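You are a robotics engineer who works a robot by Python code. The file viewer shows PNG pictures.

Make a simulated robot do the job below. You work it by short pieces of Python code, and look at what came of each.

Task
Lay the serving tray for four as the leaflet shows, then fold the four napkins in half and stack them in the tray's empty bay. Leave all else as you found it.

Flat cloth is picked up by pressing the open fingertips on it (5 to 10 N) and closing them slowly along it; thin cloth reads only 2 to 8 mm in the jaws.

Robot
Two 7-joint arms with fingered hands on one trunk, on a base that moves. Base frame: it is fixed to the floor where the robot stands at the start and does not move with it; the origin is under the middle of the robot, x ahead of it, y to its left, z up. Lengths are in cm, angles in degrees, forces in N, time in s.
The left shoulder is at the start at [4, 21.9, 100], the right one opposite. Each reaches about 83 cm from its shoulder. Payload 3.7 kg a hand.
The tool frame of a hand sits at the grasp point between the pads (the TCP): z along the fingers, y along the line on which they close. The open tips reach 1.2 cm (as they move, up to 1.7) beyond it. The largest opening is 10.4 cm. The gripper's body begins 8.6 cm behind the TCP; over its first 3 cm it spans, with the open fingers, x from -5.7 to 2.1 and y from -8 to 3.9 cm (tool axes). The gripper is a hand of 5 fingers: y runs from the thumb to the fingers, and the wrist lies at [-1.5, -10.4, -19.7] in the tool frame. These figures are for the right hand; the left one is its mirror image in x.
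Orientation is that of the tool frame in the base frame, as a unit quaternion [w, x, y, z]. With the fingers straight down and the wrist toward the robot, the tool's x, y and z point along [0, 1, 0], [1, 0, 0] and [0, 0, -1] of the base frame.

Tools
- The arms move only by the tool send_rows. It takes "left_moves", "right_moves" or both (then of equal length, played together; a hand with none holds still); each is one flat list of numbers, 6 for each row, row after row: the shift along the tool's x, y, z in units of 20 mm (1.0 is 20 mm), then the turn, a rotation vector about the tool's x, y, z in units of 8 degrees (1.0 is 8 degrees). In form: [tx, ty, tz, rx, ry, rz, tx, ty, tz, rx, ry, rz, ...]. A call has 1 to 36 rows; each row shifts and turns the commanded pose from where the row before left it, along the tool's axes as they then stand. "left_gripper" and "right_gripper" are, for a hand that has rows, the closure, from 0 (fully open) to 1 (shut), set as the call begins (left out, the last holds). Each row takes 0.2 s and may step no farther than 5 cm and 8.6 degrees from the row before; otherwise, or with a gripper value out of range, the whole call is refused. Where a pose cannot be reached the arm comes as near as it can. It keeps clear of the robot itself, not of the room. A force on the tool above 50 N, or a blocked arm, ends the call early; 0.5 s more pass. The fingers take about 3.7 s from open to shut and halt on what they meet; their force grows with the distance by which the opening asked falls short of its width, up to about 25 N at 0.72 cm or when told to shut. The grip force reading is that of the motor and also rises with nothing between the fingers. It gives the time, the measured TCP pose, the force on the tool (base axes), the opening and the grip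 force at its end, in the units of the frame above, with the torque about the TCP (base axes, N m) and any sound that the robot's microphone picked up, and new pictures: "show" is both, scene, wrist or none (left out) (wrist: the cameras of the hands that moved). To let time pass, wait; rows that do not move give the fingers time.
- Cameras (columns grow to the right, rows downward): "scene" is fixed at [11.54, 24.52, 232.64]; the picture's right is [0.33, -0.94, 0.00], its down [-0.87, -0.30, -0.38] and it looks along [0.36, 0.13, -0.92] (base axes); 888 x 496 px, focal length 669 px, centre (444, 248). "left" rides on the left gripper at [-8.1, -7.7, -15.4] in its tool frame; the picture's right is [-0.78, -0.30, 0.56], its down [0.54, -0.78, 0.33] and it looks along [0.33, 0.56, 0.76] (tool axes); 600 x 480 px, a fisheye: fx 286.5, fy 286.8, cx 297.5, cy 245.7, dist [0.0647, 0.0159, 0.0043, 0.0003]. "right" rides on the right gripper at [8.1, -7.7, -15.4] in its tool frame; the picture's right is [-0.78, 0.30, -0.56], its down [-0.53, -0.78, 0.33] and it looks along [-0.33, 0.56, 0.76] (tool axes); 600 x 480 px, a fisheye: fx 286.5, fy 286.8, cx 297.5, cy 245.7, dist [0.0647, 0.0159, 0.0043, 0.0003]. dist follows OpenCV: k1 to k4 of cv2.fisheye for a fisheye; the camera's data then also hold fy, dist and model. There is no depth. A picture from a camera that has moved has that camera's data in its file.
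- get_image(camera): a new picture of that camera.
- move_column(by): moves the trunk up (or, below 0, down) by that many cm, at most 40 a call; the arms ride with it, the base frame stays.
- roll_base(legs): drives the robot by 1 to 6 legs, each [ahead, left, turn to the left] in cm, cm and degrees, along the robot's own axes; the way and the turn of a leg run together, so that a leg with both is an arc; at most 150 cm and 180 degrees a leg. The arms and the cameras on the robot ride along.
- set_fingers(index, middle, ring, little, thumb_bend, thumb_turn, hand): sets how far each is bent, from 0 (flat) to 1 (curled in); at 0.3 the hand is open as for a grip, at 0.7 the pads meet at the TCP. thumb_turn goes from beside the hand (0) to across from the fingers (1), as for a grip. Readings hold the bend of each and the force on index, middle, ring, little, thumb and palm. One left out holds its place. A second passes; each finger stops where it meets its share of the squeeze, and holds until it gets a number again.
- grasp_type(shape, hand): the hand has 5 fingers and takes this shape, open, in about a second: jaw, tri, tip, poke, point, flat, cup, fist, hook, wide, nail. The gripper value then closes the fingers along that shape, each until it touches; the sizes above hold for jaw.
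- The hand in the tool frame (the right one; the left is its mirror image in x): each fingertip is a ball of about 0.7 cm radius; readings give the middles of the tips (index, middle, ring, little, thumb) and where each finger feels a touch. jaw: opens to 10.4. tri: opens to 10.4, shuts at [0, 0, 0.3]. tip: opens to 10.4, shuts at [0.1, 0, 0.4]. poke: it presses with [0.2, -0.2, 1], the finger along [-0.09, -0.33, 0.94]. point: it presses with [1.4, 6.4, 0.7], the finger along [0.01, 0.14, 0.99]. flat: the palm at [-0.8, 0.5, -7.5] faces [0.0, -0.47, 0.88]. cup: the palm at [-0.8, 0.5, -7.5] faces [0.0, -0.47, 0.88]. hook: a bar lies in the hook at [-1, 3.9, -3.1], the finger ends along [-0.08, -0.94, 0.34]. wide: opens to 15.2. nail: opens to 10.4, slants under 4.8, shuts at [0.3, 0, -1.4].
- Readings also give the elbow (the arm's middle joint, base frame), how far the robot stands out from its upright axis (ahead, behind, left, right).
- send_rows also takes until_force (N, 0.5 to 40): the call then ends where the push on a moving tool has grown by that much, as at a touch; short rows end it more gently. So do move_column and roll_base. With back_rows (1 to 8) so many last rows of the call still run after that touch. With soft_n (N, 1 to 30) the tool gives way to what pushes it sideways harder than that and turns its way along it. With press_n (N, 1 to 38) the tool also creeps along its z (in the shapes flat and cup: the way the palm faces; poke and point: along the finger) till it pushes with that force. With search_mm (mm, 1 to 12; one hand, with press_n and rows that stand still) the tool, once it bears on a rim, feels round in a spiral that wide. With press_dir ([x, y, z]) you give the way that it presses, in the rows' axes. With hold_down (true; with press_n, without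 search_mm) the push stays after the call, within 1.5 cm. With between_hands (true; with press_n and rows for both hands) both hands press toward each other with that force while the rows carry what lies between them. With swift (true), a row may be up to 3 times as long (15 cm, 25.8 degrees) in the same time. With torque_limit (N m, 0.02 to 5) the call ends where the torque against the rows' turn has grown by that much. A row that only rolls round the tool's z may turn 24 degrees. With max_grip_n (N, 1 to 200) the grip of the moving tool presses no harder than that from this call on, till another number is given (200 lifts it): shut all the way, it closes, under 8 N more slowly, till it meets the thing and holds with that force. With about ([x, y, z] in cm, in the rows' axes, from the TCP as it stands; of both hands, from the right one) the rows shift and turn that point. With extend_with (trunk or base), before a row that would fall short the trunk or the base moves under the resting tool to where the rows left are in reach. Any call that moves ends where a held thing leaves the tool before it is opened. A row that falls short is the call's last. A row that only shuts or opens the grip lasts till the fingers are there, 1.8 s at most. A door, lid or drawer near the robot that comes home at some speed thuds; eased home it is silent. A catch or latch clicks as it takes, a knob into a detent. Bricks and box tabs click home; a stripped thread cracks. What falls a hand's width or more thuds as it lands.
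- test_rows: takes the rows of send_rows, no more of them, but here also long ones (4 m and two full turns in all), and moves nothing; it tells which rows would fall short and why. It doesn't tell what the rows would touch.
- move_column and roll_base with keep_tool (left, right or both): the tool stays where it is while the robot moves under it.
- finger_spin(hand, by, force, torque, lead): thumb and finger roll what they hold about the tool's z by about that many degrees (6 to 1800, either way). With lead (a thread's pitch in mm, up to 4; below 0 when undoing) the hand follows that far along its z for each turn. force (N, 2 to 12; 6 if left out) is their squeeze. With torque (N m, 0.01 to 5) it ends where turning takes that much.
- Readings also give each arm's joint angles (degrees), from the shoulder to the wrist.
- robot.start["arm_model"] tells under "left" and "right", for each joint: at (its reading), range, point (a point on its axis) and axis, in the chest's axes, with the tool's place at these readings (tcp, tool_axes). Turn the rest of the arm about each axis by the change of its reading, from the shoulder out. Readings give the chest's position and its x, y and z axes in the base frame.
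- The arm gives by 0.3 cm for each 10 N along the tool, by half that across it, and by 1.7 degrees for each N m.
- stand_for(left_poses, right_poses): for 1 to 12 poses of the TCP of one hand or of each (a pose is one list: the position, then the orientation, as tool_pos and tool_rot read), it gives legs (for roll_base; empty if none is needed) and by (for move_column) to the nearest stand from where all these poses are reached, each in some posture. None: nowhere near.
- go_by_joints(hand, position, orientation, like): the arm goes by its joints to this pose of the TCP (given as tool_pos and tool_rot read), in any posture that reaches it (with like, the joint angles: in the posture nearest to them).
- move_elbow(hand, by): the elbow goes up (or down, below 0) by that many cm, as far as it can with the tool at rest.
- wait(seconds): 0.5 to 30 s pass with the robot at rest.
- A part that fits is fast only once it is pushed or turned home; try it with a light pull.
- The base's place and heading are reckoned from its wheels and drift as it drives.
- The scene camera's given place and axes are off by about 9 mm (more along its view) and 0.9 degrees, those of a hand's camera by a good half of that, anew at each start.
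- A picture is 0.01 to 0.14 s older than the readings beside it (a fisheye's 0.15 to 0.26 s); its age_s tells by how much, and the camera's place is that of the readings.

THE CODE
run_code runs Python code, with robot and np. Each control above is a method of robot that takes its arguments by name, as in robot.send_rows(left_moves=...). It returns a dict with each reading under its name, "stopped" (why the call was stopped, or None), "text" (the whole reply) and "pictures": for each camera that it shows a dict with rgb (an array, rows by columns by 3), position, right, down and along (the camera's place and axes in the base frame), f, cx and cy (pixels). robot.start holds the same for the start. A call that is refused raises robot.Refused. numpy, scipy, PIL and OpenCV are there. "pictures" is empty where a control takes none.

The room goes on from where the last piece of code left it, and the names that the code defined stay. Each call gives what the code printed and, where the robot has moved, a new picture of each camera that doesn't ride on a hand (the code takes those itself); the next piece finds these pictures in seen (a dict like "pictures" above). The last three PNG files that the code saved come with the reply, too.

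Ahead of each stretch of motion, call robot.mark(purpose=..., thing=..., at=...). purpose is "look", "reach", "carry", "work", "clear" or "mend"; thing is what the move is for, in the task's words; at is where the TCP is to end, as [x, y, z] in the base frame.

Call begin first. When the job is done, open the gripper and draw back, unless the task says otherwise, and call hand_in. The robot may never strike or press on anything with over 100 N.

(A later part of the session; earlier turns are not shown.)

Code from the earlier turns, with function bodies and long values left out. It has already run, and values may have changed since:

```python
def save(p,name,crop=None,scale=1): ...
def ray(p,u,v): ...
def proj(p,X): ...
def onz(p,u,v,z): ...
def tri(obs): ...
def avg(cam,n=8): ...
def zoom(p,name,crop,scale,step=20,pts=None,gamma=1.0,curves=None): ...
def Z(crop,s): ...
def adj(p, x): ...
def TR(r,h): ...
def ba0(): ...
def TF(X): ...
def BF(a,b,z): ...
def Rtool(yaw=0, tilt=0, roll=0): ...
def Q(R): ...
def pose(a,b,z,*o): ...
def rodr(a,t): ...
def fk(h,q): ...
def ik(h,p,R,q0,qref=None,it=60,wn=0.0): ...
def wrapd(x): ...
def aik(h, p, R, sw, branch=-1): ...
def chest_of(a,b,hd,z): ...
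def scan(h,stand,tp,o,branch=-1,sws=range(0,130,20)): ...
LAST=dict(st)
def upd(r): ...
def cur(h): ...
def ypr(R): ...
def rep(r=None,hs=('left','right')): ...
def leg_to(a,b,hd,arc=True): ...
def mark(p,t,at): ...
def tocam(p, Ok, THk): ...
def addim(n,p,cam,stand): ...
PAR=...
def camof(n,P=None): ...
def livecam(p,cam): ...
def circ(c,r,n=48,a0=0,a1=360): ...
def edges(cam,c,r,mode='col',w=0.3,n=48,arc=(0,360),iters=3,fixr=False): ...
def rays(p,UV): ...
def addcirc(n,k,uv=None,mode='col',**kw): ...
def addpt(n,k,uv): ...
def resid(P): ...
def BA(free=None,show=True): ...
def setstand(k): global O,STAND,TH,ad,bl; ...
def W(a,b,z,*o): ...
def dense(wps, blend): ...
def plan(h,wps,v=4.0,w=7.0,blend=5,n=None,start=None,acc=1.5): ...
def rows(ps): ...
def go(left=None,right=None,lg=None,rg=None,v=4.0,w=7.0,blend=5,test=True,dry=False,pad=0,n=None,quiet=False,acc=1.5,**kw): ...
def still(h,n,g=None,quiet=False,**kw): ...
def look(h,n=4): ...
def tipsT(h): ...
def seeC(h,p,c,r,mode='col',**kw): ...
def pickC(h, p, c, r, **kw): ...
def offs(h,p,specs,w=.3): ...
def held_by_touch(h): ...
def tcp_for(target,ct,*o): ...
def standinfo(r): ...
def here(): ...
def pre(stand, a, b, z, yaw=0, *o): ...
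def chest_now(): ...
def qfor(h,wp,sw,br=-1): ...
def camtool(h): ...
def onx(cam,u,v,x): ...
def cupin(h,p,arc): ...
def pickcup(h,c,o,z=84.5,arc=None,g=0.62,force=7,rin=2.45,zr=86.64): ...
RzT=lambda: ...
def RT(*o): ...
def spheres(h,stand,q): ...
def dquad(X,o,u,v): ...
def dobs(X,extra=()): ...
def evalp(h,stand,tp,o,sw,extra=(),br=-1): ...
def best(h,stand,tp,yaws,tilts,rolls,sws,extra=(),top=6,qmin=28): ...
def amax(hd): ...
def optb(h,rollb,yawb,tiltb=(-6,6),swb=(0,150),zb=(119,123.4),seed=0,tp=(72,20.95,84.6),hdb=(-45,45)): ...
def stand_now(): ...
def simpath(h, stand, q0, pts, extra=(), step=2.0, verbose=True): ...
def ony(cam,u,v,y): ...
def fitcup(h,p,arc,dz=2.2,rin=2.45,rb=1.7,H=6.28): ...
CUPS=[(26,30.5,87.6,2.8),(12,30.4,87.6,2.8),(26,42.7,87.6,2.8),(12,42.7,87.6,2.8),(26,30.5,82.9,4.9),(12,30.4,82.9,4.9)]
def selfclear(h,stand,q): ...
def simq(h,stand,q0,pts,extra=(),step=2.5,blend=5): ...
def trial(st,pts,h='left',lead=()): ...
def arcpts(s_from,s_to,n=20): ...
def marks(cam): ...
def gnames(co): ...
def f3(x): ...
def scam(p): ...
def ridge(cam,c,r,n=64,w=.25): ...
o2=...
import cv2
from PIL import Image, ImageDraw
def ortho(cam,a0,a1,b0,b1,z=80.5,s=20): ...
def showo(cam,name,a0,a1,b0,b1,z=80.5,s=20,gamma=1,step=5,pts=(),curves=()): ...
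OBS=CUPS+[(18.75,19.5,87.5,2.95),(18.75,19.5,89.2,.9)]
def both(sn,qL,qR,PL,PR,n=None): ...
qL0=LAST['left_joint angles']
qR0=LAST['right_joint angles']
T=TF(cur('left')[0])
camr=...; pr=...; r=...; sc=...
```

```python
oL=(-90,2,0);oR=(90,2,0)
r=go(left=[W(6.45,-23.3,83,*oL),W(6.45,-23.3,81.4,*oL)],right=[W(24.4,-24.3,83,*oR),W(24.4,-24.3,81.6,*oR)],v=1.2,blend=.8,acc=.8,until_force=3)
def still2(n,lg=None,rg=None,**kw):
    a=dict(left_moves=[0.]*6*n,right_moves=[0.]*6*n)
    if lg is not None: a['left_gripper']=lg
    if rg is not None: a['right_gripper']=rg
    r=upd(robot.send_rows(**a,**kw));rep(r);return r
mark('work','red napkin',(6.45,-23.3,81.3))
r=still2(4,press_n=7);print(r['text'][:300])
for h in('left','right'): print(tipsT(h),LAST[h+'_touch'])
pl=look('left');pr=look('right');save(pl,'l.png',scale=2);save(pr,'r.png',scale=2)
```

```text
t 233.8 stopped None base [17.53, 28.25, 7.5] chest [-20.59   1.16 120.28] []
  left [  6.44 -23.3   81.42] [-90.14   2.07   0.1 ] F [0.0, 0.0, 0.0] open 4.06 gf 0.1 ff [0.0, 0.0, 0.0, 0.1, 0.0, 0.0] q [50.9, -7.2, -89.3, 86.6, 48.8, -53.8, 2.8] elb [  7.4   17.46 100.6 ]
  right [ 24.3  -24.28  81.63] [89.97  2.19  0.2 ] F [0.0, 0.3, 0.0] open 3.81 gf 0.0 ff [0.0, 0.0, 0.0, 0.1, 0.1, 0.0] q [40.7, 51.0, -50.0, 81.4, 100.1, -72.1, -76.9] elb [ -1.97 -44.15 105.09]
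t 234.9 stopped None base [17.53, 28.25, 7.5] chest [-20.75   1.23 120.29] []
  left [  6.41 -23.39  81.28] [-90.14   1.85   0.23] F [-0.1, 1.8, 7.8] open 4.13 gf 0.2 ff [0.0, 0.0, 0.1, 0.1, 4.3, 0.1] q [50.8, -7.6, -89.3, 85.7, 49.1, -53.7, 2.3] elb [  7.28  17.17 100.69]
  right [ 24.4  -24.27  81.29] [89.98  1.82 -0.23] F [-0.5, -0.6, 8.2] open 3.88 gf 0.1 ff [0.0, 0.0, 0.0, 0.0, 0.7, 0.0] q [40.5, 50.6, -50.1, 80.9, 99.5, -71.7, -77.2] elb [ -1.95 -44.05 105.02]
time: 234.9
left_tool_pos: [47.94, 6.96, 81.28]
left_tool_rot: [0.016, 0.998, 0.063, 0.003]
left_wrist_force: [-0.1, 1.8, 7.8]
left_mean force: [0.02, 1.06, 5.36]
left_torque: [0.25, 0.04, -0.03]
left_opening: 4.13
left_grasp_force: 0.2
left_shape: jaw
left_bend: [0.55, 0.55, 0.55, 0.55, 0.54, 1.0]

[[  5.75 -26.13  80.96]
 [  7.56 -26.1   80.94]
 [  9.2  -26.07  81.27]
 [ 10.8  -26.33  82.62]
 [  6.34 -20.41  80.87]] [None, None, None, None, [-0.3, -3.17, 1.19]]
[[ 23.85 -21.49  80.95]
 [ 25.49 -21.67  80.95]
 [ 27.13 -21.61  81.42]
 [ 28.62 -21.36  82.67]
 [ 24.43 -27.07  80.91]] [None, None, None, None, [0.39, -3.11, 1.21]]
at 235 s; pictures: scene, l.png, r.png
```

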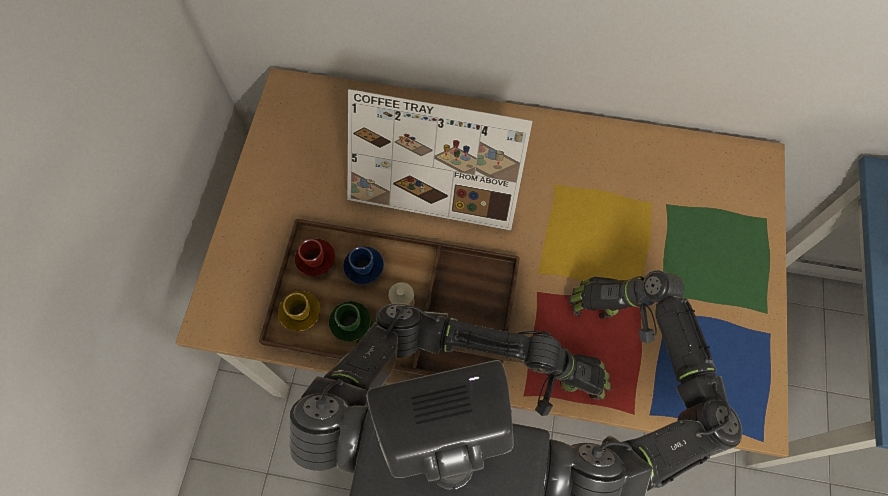

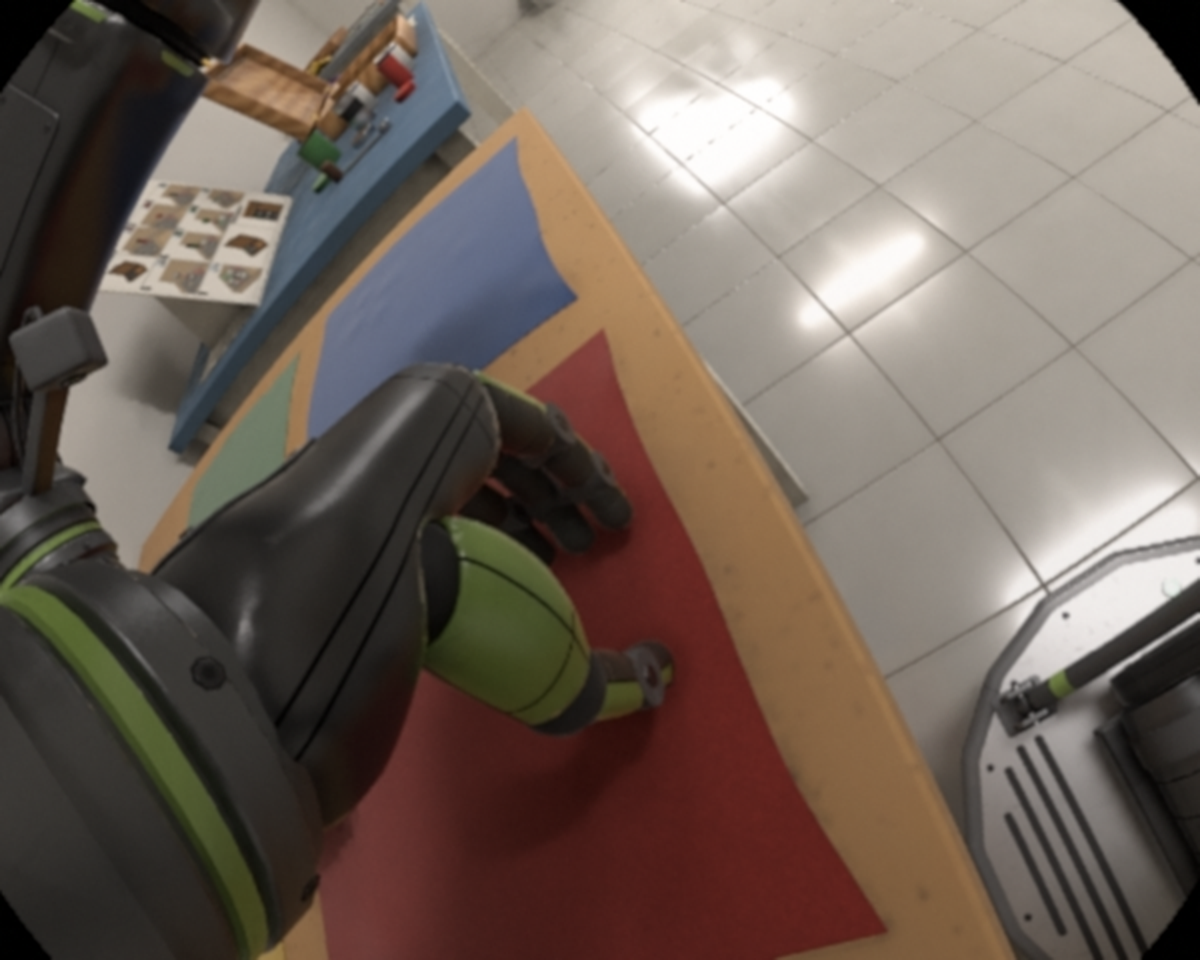

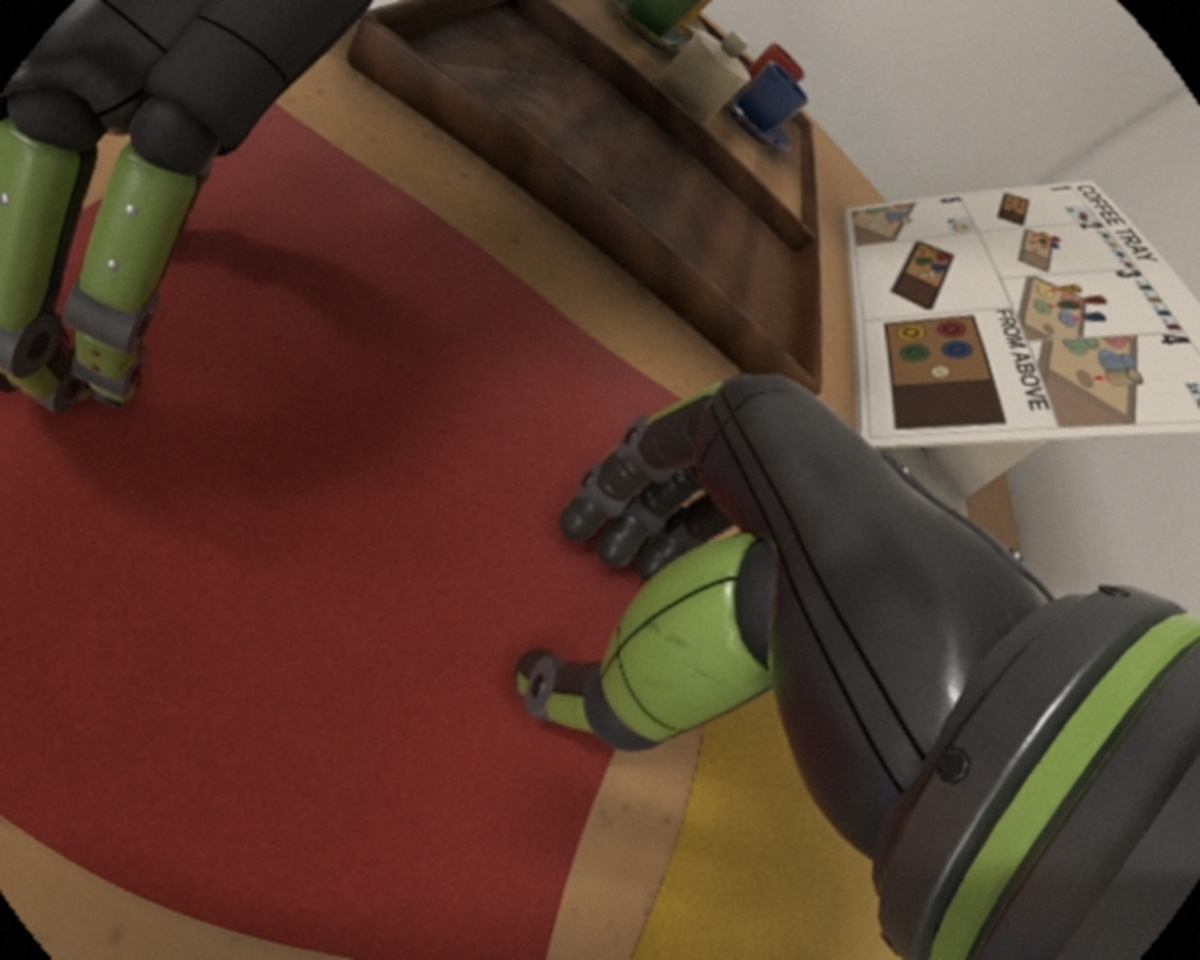

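```python
TL=TF(cur('left')[0]);TRr=TF(cur('right')[0]);oL=(-90,-1,0);oR=(90,-1,0)
r=go(left=[W(*TL,*oL)],right=[W(*TRr,*oR)],n=1,pad=2,press_n=7)
for h in('left','right'): print(tipsT(h),LAST[h+'_touch'],LAST[h+'_torque'])
```

```text
t 235.8 stopped None base [17.53, 28.25, 7.5] chest [-20.7    1.21 120.29] []
  left [  6.44 -23.42  81.17] [-90.14  -0.56   0.15] F [0.8, 0.9, 5.9] open 3.88 gf 0.1 ff [0.0, 0.1, 0.0, 0.0, 0.0, 0.0] q [51.6, -9.2, -89.6, 84.2, 50.0, -56.0, 2.6] elb [  7.47  16.34 101.1 ]
  right [ 24.44 -24.25  81.24] [89.98 -0.45  0.14] F [-1.4, 0.1, 5.9] open 3.88 gf 0.1 ff [0.0, 0.0, 0.1, 0.0, 0.1, 0.0] q [41.5, 50.4, -51.2, 81.9, 97.1, -72.0, -74.8] elb [ -1.6 -43.9 105.1]
[[  5.84 -26.    80.71]
 [  7.59 -26.11  80.72]
 [  9.23 -26.1   81.04]
 [ 10.82 -26.42  82.38]
 [  6.46 -20.65  80.9 ]] [None, None, None, None, [-0.3, -3.17, 1.19]] [-0.19, 0.0, 0.0]
[[ 23.88 -21.48  80.79]
 [ 25.52 -21.66  80.79]
 [ 27.16 -21.58  81.24]
 [ 28.66 -21.28  82.48]
 [ 24.47 -27.06  80.97]] [None, None, None, None, [0.39, -3.11, 1.21]] [0.15, 0.07, 0.05]
at 236 s; pictures: scene
```

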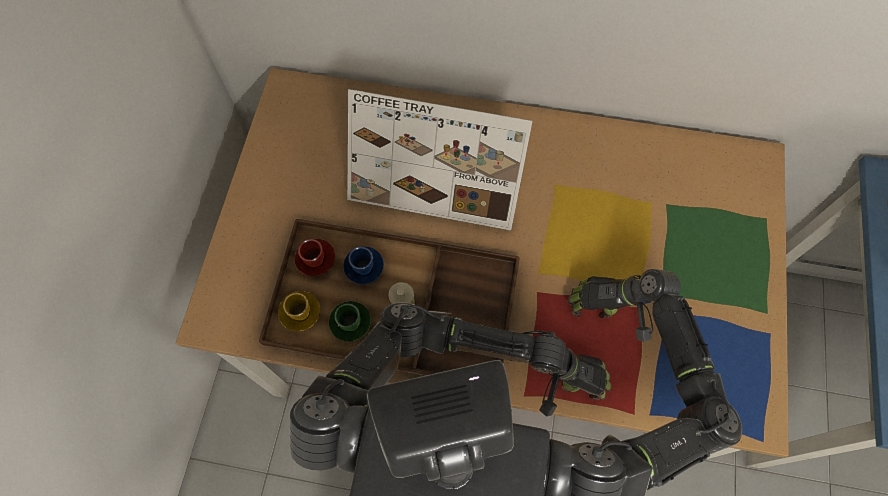

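```python
r=still2(9,lg=1.0,rg=1.0,press_n=7,max_grip_n=7.5)
for h in('left','right'): print(tipsT(h),LAST[h+'_touch'],LAST[h+'_torque'])
pl=look('left');pr=look('right');save(pl,'l.png',scale=2);save(pr,'r.png',scale=2)
```

```text
t 238.4 stopped stopped in row 1 (right hand): the held thing left the tool; the commanded pose is now the measured one base [17.53, 28.25, 7.5] chest [-20.61   1.11 120.29] []
  left [  6.36 -23.54  81.15] [-90.14  -0.24  -0.1 ] F [0.6, 0.7, 0.7] open 0.88 gf 7.6 ff [0.0, 0.0, 0.0, 0.1, 0.0, 0.0] q [51.4, -9.1, -89.5, 84.5, 49.8, -55.8, 2.7] elb [  7.37  16.34 101.01]
  right [ 24.4  -24.12  81.25] [89.98 -0.23  0.01] F [-0.3, 0.4, 2.3] open 0.73 gf 0.0 ff [0.0, 0.0, 0.1, 0.0, 0.1, 0.0] q [41.3, 50.5, -51.0, 82.2, 97.2, -71.8, -74.7] elb [ -1.63 -43.99 105.12]
[[  5.74 -25.24  80.82]
 [  7.46 -23.7   80.89]
 [  9.17 -24.17  81.17]
 [ 10.67 -24.35  82.33]
 [  6.31 -22.95  81.07]] [None, None, None, None, [-0.3, -3.17, 1.19]] [-0.07, 0.02, -0.02]
[[ 23.76 -21.55  80.87]
 [ 25.54 -23.03  80.88]
 [ 27.25 -23.26  81.32]
 [ 28.65 -23.05  82.49]
 [ 24.39 -24.55  80.98]] [None, None, None, None, [0.39, -3.11, 1.21]] [-0.04, -0.03, 0.02]
at 239 s; pictures: scene, l.png, r.png
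```

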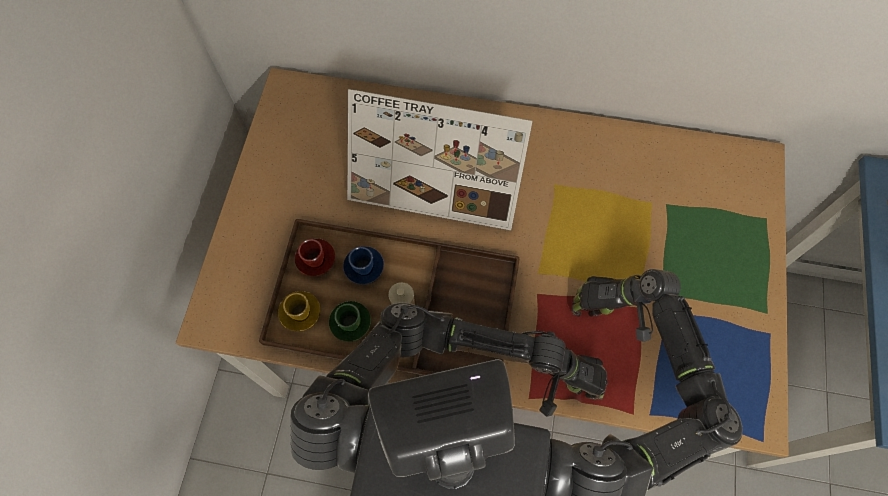

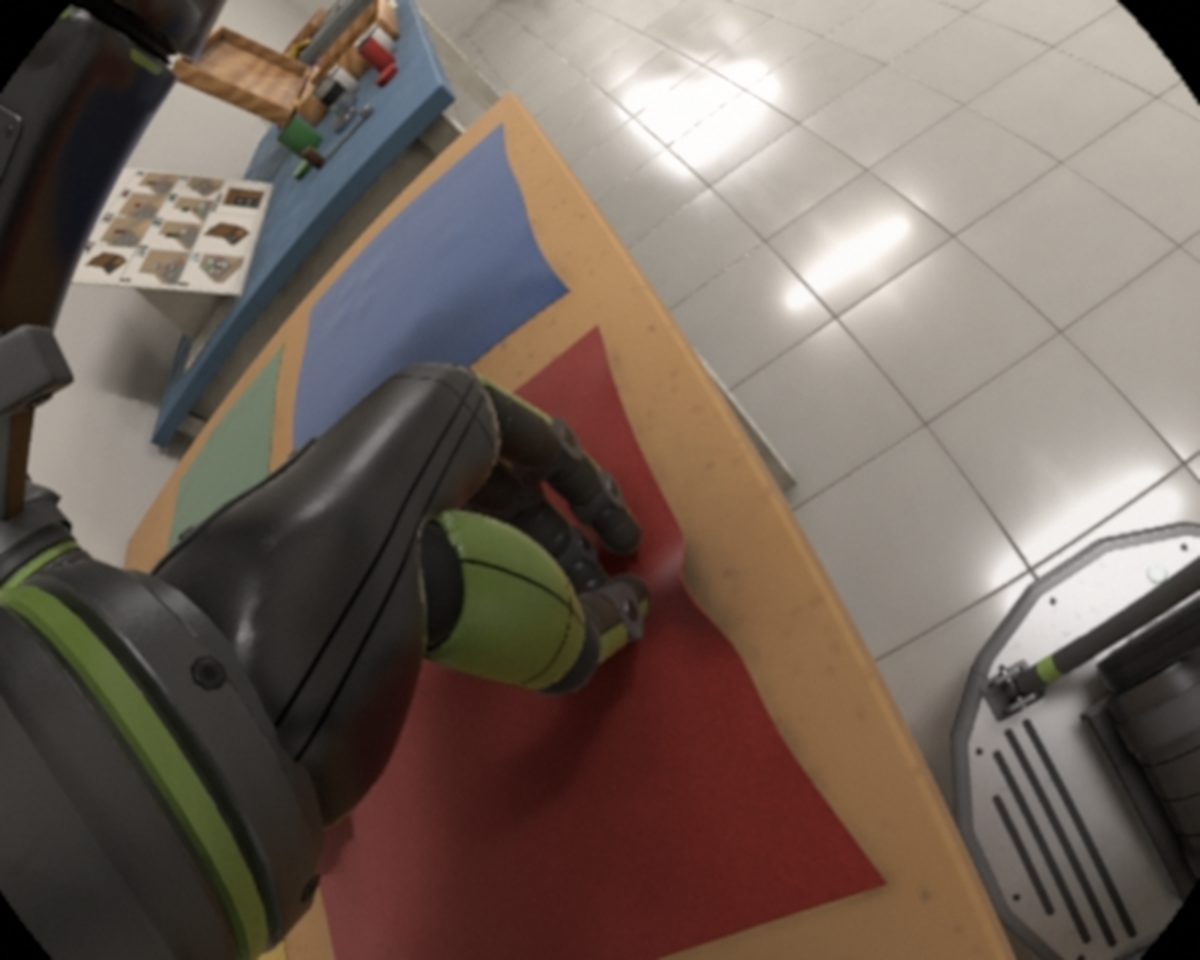

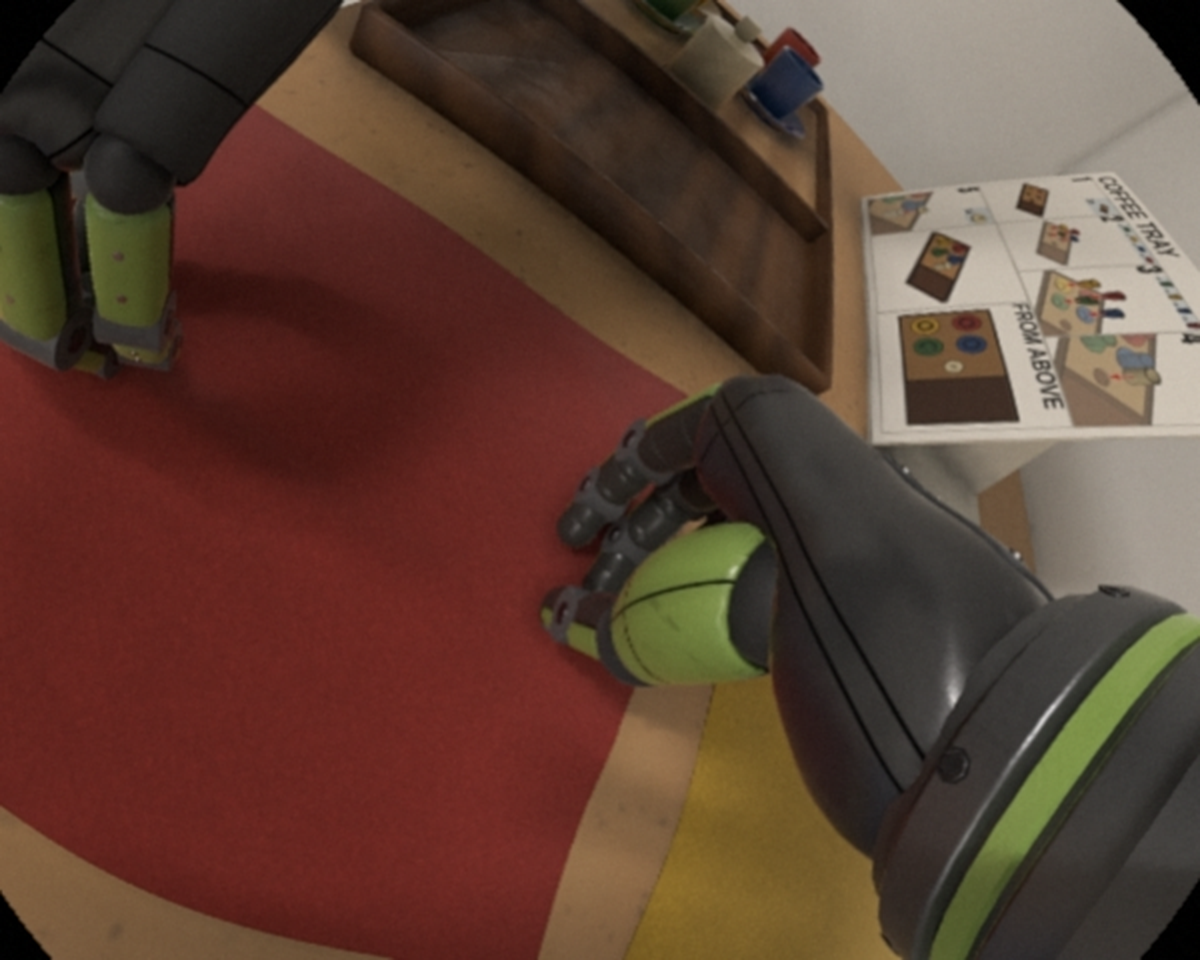

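```python
print(r['text'])
mark('mend','red napkin',(6.45,-23.3,81.2))
oL=(-90,.3,0);oR=(90,.3,0)
r=go(left=[W(6.45,-23.35,81.55,*oL)],right=[W(24.4,-24.25,81.6,*oR)],n=1,pad=3,lg=.42,rg=.42,max_grip_n=200)
for h in('left','right'): print(tipsT(h),r.get(h+'_touch'),r[h+'_torque'],r[h+'_fingertips'])
pl=look('left');pr=look('right');caml=livecam(pl,'L');camr=livecam(pr,'R')
showo(caml,'l.png',-2,24,-42,-6,z=80.2,s=24,gamma=.8,pts=tipsT('left'));showo(camr,'r.png',10,36,-42,-6,z=80.25,s=24,gamma=.8,pts=tipsT('right'))
```

```text
time: 238.4
left_tool_pos: [47.91, 6.81, 81.15]
left_tool_rot: [-0.002, 0.998, 0.063, -0.001]
left_wrist_force: [0.6, 0.7, 0.7]
left_torque: [-0.07, 0.02, -0.02]
left_opening: 0.88
left_grasp_force: 7.6
left_shape: jaw
left_bend: [0.64, 0.72, 0.7, 0.7, 0.67, 1.0]
left_finger forces: [0.0, 0.0, 0.0, 0.1, 0.0, 0.0]
left_fingertips: [[-0.62, 1.71, 0.32], [1.1, 0.16, 0.26], [2.81, 0.63, -0.03], [4.31, 0.8, -1.19], [-0.05, -0.59, 0.08]]
left_joint angles: [51.4, -9.1, -89.5, 84.5, 49.8, -55.8, 2.7]
left_elbow: [43.8, 46.49, 101.01]
right_tool_pos: [65.88, 8.54, 81.25]
right_tool_rot: [0.0, -0.064, 0.998, -0.002]
right_wrist_force: [-0.3, 0.4, 2.3]
right_torque: [-0.04, -0.03, 0.02]
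right_opening: 0.73
right_grasp_force: 0.0
right_shape: jaw
right_bend: [0.56, 0.67, 0.69, 0.68, 0.71, 1.0]
right_finger forces: [0.0, 0.0, 0.1, 0.0, 0.1, 0.0]
right_fingertips: [[0.64, 2.57, 0.37], [-1.14, 1.09, 0.37], [-2.85, 0.86, -0.07], [-4.25, 1.07, -1.25], [0.01, -0.43, 0.27]]
right_joint angles: [41.3, 50.5, -51.0, 82.2, 97.2, -71.8, -74.7]
right_elbow: [42.61, -14.5, 105.12]
left joints allow a turn about the tool's z of: [40.0, -40.0]
right joints allow a turn about the tool's z of: [140.0, -120.0]
trunk travel left (down, up): [-44.0, 3.1]
robot x, y, heading: [17.53, 28.25, 7.5]
stands out: [52.0, 31.0, 28.0, 53.0]
chest position: [18.0, 27.8, 120.29]
chest axes: [[0.9915, 0.13, -0.0018], [-0.13, 0.9915, 0.0024], [0.0021, -0.0021, 1.0]]
stopped in row 1 (right hand): the held thing left the tool; the commanded pose is now the measured one
t 239.8 stopped None base [17.53, 28.25, 7.5] chest [-20.59   1.13 120.29] []
  left [  6.51 -23.32  81.47] [-90.14   0.11  -0.01] F [0.0, 0.1, 0.0] open 5.92 gf 0.0 ff [0.0, 0.0, 0.0, 0.1, 0.1, 0.0] q [51.6, -8.5, -89.2, 85.4, 49.8, -55.8, 2.7] elb [  7.51  16.73 101.1 ]
  right [ 24.38 -24.29  81.5 ] [89.98  0.13  0.22] F [0.0, 0.4, -0.1] open 6.12 gf 0.1 ff [0.1, 0.0, 0.0, 0.0, 0.0, 0.0] q [41.3, 50.8, -50.7, 82.2, 97.8, -72.2, -75.0] elb [ -1.75 -44.08 105.19]
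[[  5.94 -27.06  81.15]
 [  7.54 -27.14  81.11]
 [  9.34 -26.98  81.49]
 [ 10.83 -27.38  82.62]
 [  6.48 -19.42  81.23]] None [0.0, 0.01, -0.02] [[-0.56, 3.74, 0.33], [1.04, 3.81, 0.37], [2.84, 3.65, -0.01], [4.33, 4.05, -1.14], [-0.04, -3.9, 0.23]]
[[ 23.74 -20.64  81.13]
 [ 25.45 -20.47  81.14]
 [ 27.1  -20.46  81.49]
 [ 28.75 -20.33  82.7 ]
 [ 24.38 -28.14  81.18]] None [-0.03, 0.0, 0.02] [[0.64, 3.65, 0.38], [-1.07, 3.82, 0.36], [-2.72, 3.83, 0.01], [-4.36, 3.97, -1.21], [0.0, -3.85, 0.31]]
at 240 s; pictures: scene, l.png, r.png
```

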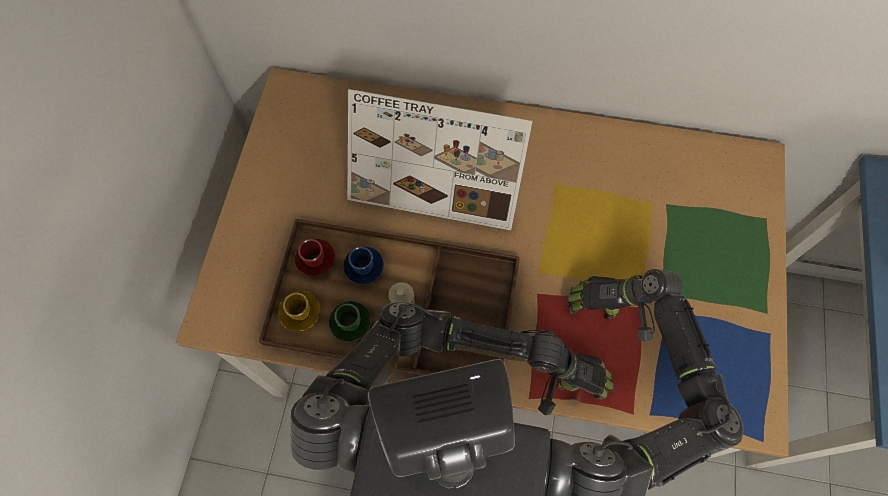

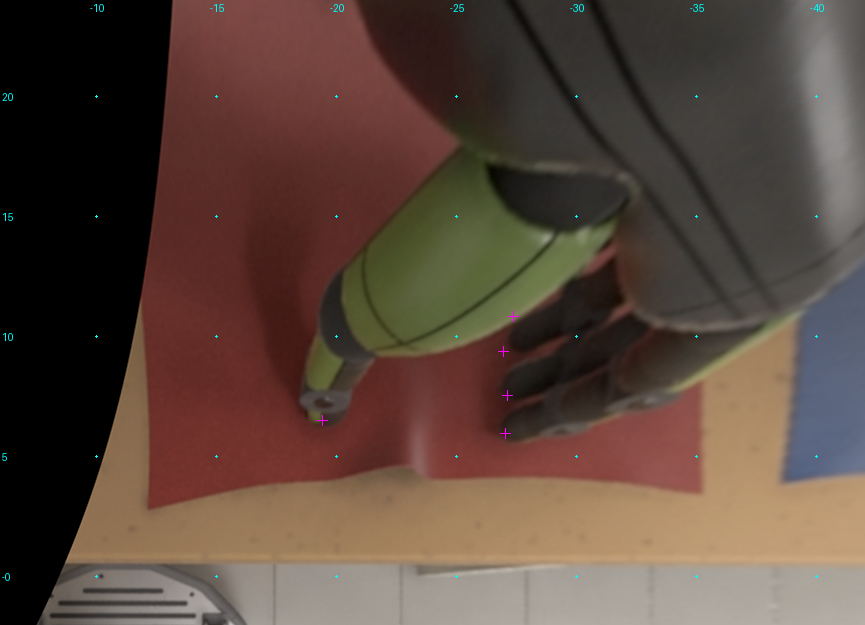

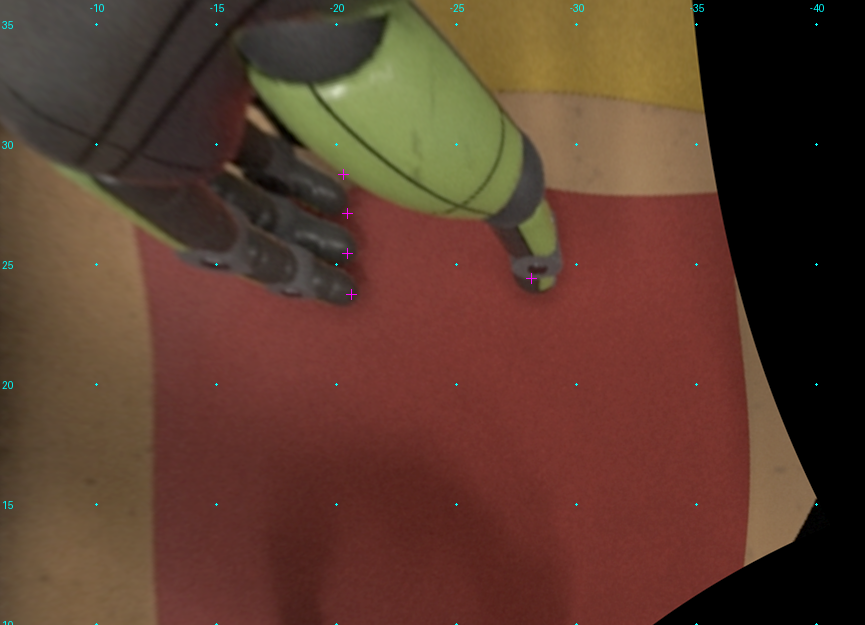

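```python
mark('work','red napkin',(6.45,-23.7,81.2))
r=go(left=[W(6.5,-23.7,81.35,*oL)],right=[W(24.4,-24.25,81.35,*oR)],n=1,pad=3,press_n=8)
def st2(r):
    for h in('left','right'): print(h,r.get(h+'_touch'),r[h+'_torque'],r[h+'_fingertips'],r.get(h+'_mean force'))
st2(r)
r=still2(3,lg=.72,rg=.72,press_n=8);st2(r)
pl=look('left');pr=look('right');caml=livecam(pl,'L');camr=livecam(pr,'R')
showo(caml,'l.png',-2,24,-42,-6,z=80.2,s=24,gamma=.8,pts=tipsT('left'));showo(camr,'r.png',10,36,-42,-6,z=80.25,s=24,gamma=.8,pts=tipsT('right'))
```

```text
t 241.1 stopped None base [17.53, 28.25, 7.5] chest [-20.79   1.26 120.27] []
  left [  6.41 -23.79  81.15] [-90.02   0.24   0.21] F [-0.9, 1.7, 8.7] open 6.05 gf 0.1 ff [0.0, 0.0, 0.0, 0.0, 0.0, 0.1] q [51.2, -9.5, -89.5, 83.7, 49.6, -55.1, 2.3] elb [  7.26  16.16 100.9 ]
  right [ 24.5  -24.17  81.18] [89.98  0.09 -0.46] F [-1.7, -0.1, 8.8] open 6.05 gf 0.2 ff [0.0, 0.0, 0.0, 0.1, 0.1, 0.0] q [41.0, 50.3, -50.6, 81.6, 97.4, -71.6, -75.6] elb [ -1.73 -43.88 104.98]
left None [0.23, 0.01, -0.02] [[-0.56, 3.74, 0.33], [1.04, 3.81, 0.37], [2.84, 3.65, -0.01], [4.33, 4.05, -1.14], [0.0, -4.1, 0.25]] [-0.36, 1.19, 7.48]
right None [-0.2, -0.02, 0.0] [[0.64, 3.65, 0.38], [-1.15, 3.76, 0.41], [-2.72, 3.83, 0.01], [-4.36, 3.97, -1.21], [0.09, -3.86, 0.25]] [-1.47, -0.17, 8.51]
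t 243.4 stopped None base [17.53, 28.25, 7.5] chest [-20.72   1.25 120.29] []
  left [  6.53 -24.05  81.06] [-90.02   0.94   0.28] F [2.0, -2.3, 9.0] open 1.29 gf 0.5 ff [0.0, 0.0, 0.1, 0.0, 1.4, 0.0] q [50.9, -9.3, -89.4, 83.5, 49.3, -54.2, 2.0] elb [  7.17  16.27 100.8 ]
  right [ 24.54 -24.02  81.11] [89.98  0.66 -0.5 ] F [-0.5, 2.1, 9.3] open 1.23 gf 0.7 ff [0.0, 0.0, 0.0, 0.0, 0.7, 0.1] q [40.8, 50.2, -50.5, 81.5, 97.8, -71.4, -76.0] elb [ -1.71 -43.88 104.88]
left [None, None, None, None, [-0.37, -1.49, 1.1]] [-0.1, -0.01, -0.03] [[-0.52, 0.86, 0.32], [1.1, 1.15, 0.33], [2.79, 0.58, 0.12], [4.18, 0.7, -1.15], [-0.11, -1.2, 0.06]] [2.45, -2.16, 9.03]
right [None, None, None, None, [0.44, -1.37, 1.11]] [-0.03, -0.02, 0.02] [[0.61, 0.7, 0.29], [-1.12, 1.28, 0.22], [-2.73, 0.61, 0.03], [-4.33, 0.76, -1.15], [-0.01, -1.14, 0.18]] [-0.85, 2.37, 9.19]
at 243 s; pictures: scene, l.png, r.png
```

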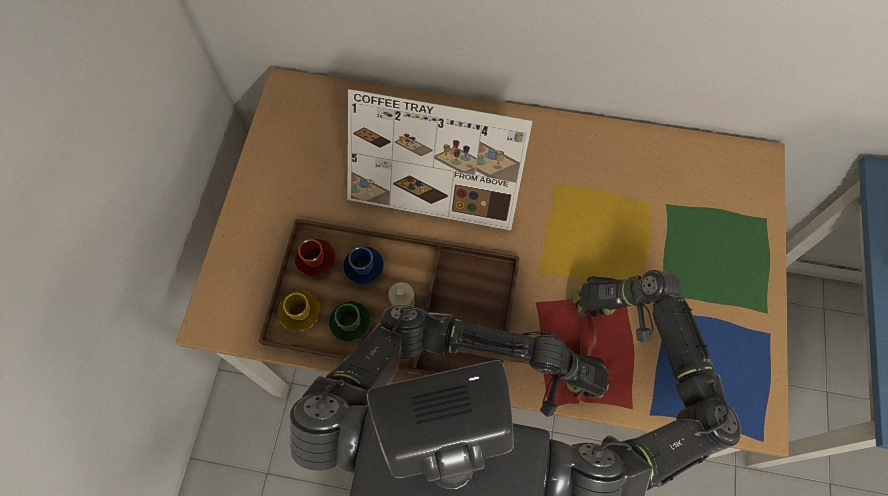

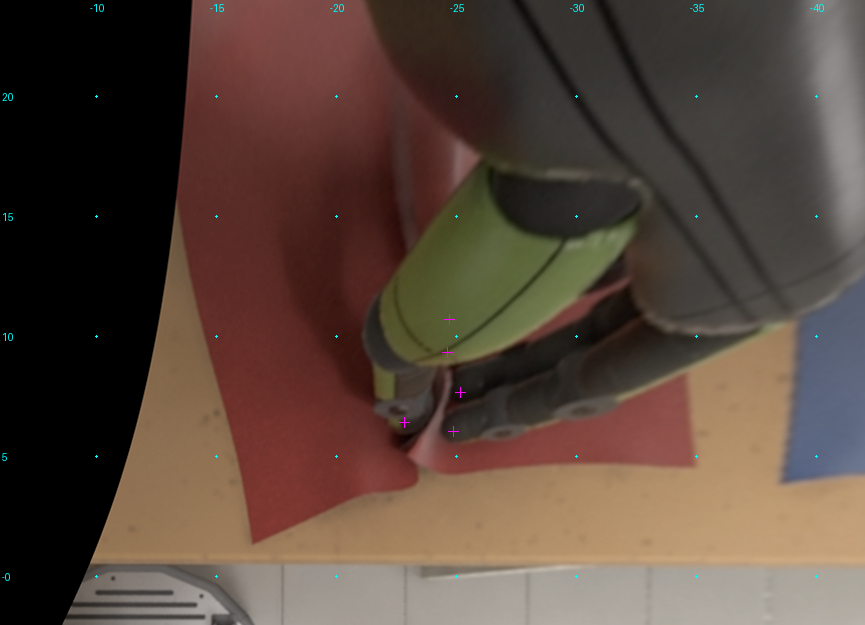

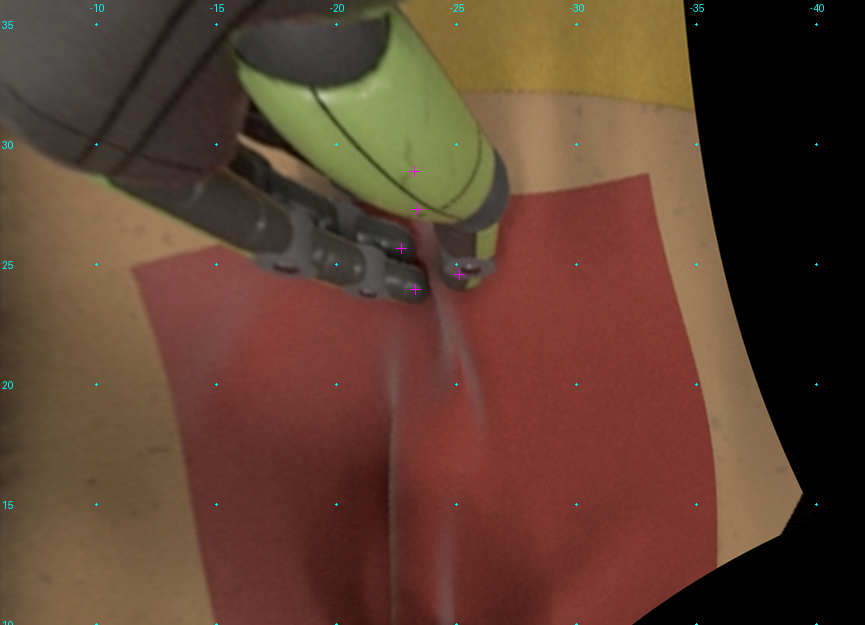

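```python
ps=avg('scene',4);showo(scam(ps),'s0.png',-2,34,-42,-6,z=80.45,s=20,gamma=.8)
mark('mend','red napkin',(6.45,-25,81.2))
r=still2(5,lg=.30,rg=.40,press_n=7);st2(r)
pl=look('left');pr=look('right');caml=livecam(pl,'L');camr=livecam(pr,'R')
showo(caml,'l.png',-2,24,-42,-6,z=80.2,s=24,gamma=.8,pts=tipsT('left'));showo(camr,'r.png',10,36,-42,-6,z=80.25,s=24,gamma=.8,pts=tipsT('right'))
```

```text
t 246.1 stopped None base [17.53, 28.23, 7.5] chest [-20.73   1.21 120.28] []
  left [  6.42 -23.88  81.1 ] [-90.02   0.35   0.09] F [-0.4, -0.3, 3.1] open 7.73 gf 0.1 ff [0.1, 0.0, 0.0, 0.0, 0.0, 0.1] q [51.1, -9.4, -89.4, 83.7, 49.5, -55.0, 2.3] elb [  7.25  16.18 100.89]
  right [ 24.56 -24.02  81.16] [89.98  0.54 -0.61] F [-1.2, 4.4, 10.3] open 6.79 gf 0.0 ff [0.0, 0.1, 0.0, 0.0, 0.0, 0.1] q [40.9, 50.2, -50.5, 81.7, 97.6, -71.4, -75.7] elb [ -1.71 -43.88 104.88]
left None [-0.15, -0.04, -0.02] [[-0.59, 4.39, 0.45], [1.07, 4.29, 0.49], [2.72, 4.3, 0.05], [4.25, 4.58, -1.29], [-0.01, -5.02, 0.22]] [-0.3, 2.11, 6.99]
right None [-0.23, -0.08, 0.0] [[0.62, 3.83, 0.36], [-1.05, 4.01, 0.34], [-2.77, 3.78, 0.01], [-4.26, 4.12, -1.2], [-0.02, -4.25, 0.32]] [-0.73, 3.51, 8.53]
at 246 s; pictures: scene, s0.png, l.png, r.png
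```

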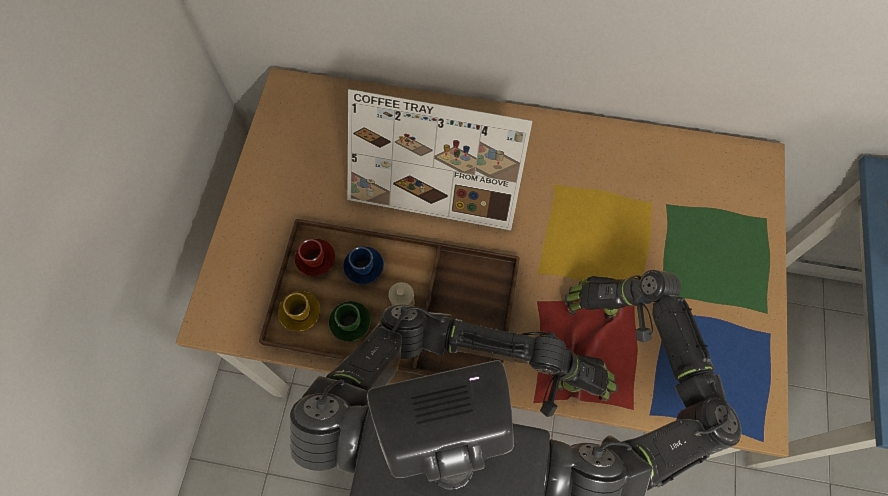

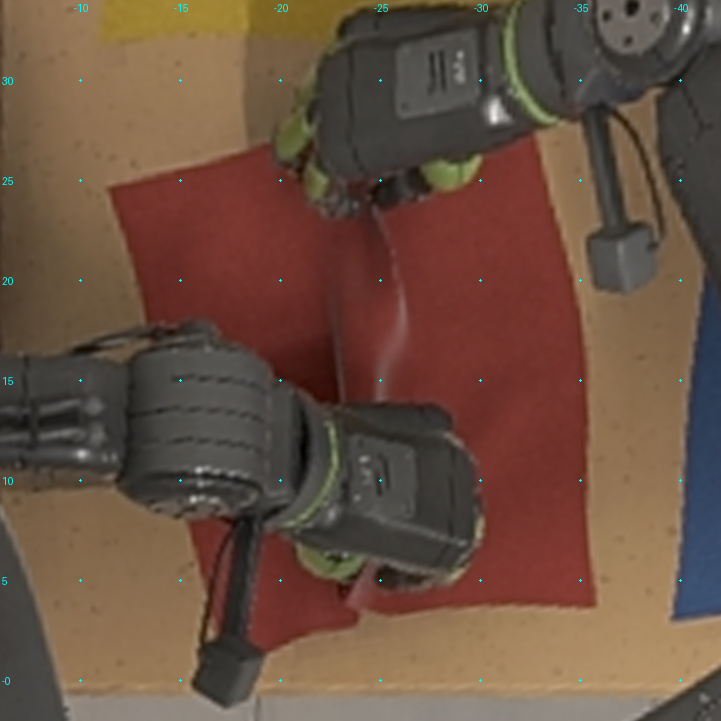

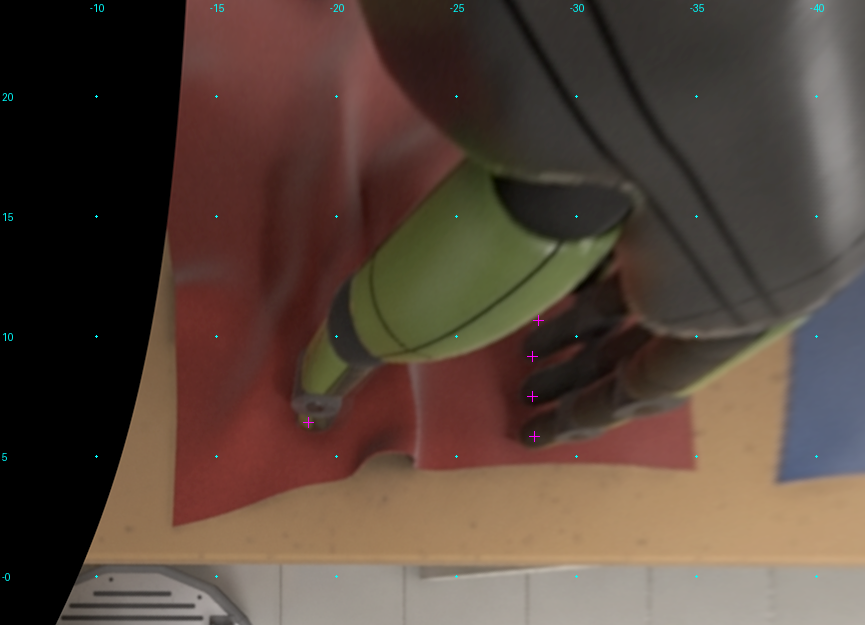

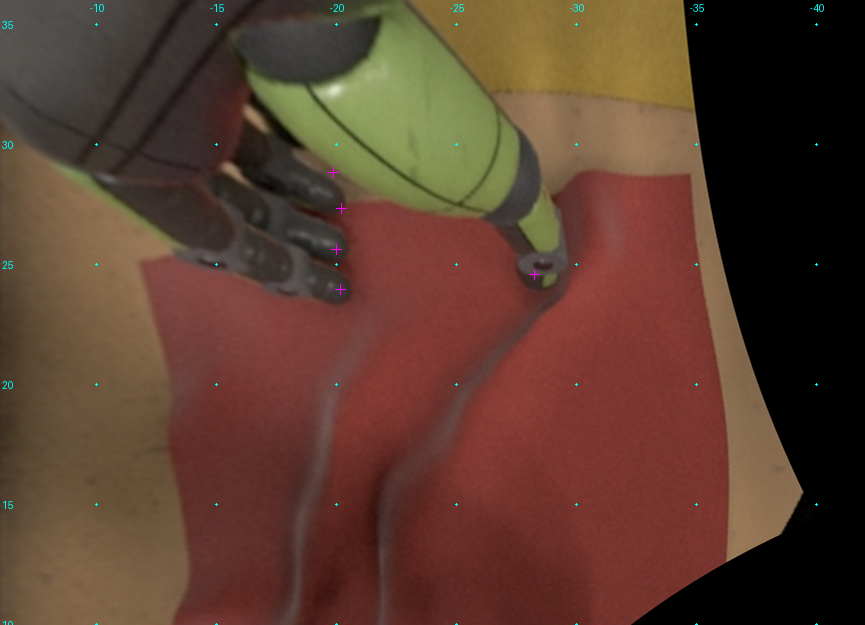

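```python
TL=TF(cur('left')[0])
mark('mend','red napkin',(6.45,-21.2,81.2))
r=go(left=[W(TL[0],TL[1],TL[2]+.1,-90,2,0),W(TL[0]+.4,TL[1]+2.7,TL[2]+.1,-90,2,0)],v=.7,acc=.5,blend=.2,press_n=7)
print(r.get('left_touch'),r['left_torque'],r['left_fingertips'])
pl=look('left');pr=look('right');caml=livecam(pl,'L');camr=livecam(pr,'R')
showo(caml,'l.png',-2,24,-42,-6,z=80.2,s=24,gamma=.8,pts=tipsT('left'));showo(camr,'r.png',10,36,-42,-6,z=80.25,s=24,gamma=.8,pts=tipsT('right'))
ps=avg('scene',4);showo(scam(ps),'s0.png',-2,34,-42,-6,z=80.45,s=20,gamma=.8)
```

```text
t 247.9 stopped None base [17.53, 28.24, 7.5] chest [-20.81   1.18 120.28] []
  left [  6.62 -21.34  81.34] [-90.13   2.29  -0.14] F [-0.7, -4.5, 7.0] open 6.86 gf 0.1 ff [0.1, 0.0, 0.1, 0.0, 0.3, 0.1] q [50.5, -3.6, -88.7, 90.0, 49.3, -53.9, 2.0] elb [  7.58  19.35 100.31]
None [0.2, 0.04, 0.03] [[-0.59, 4.39, 0.45], [1.07, 4.29, 0.49], [2.63, 4.42, 0.01], [4.25, 4.58, -1.29], [0.09, -3.72, 0.3]]
at 249 s; pictures: scene, l.png, r.png, s0.png
```

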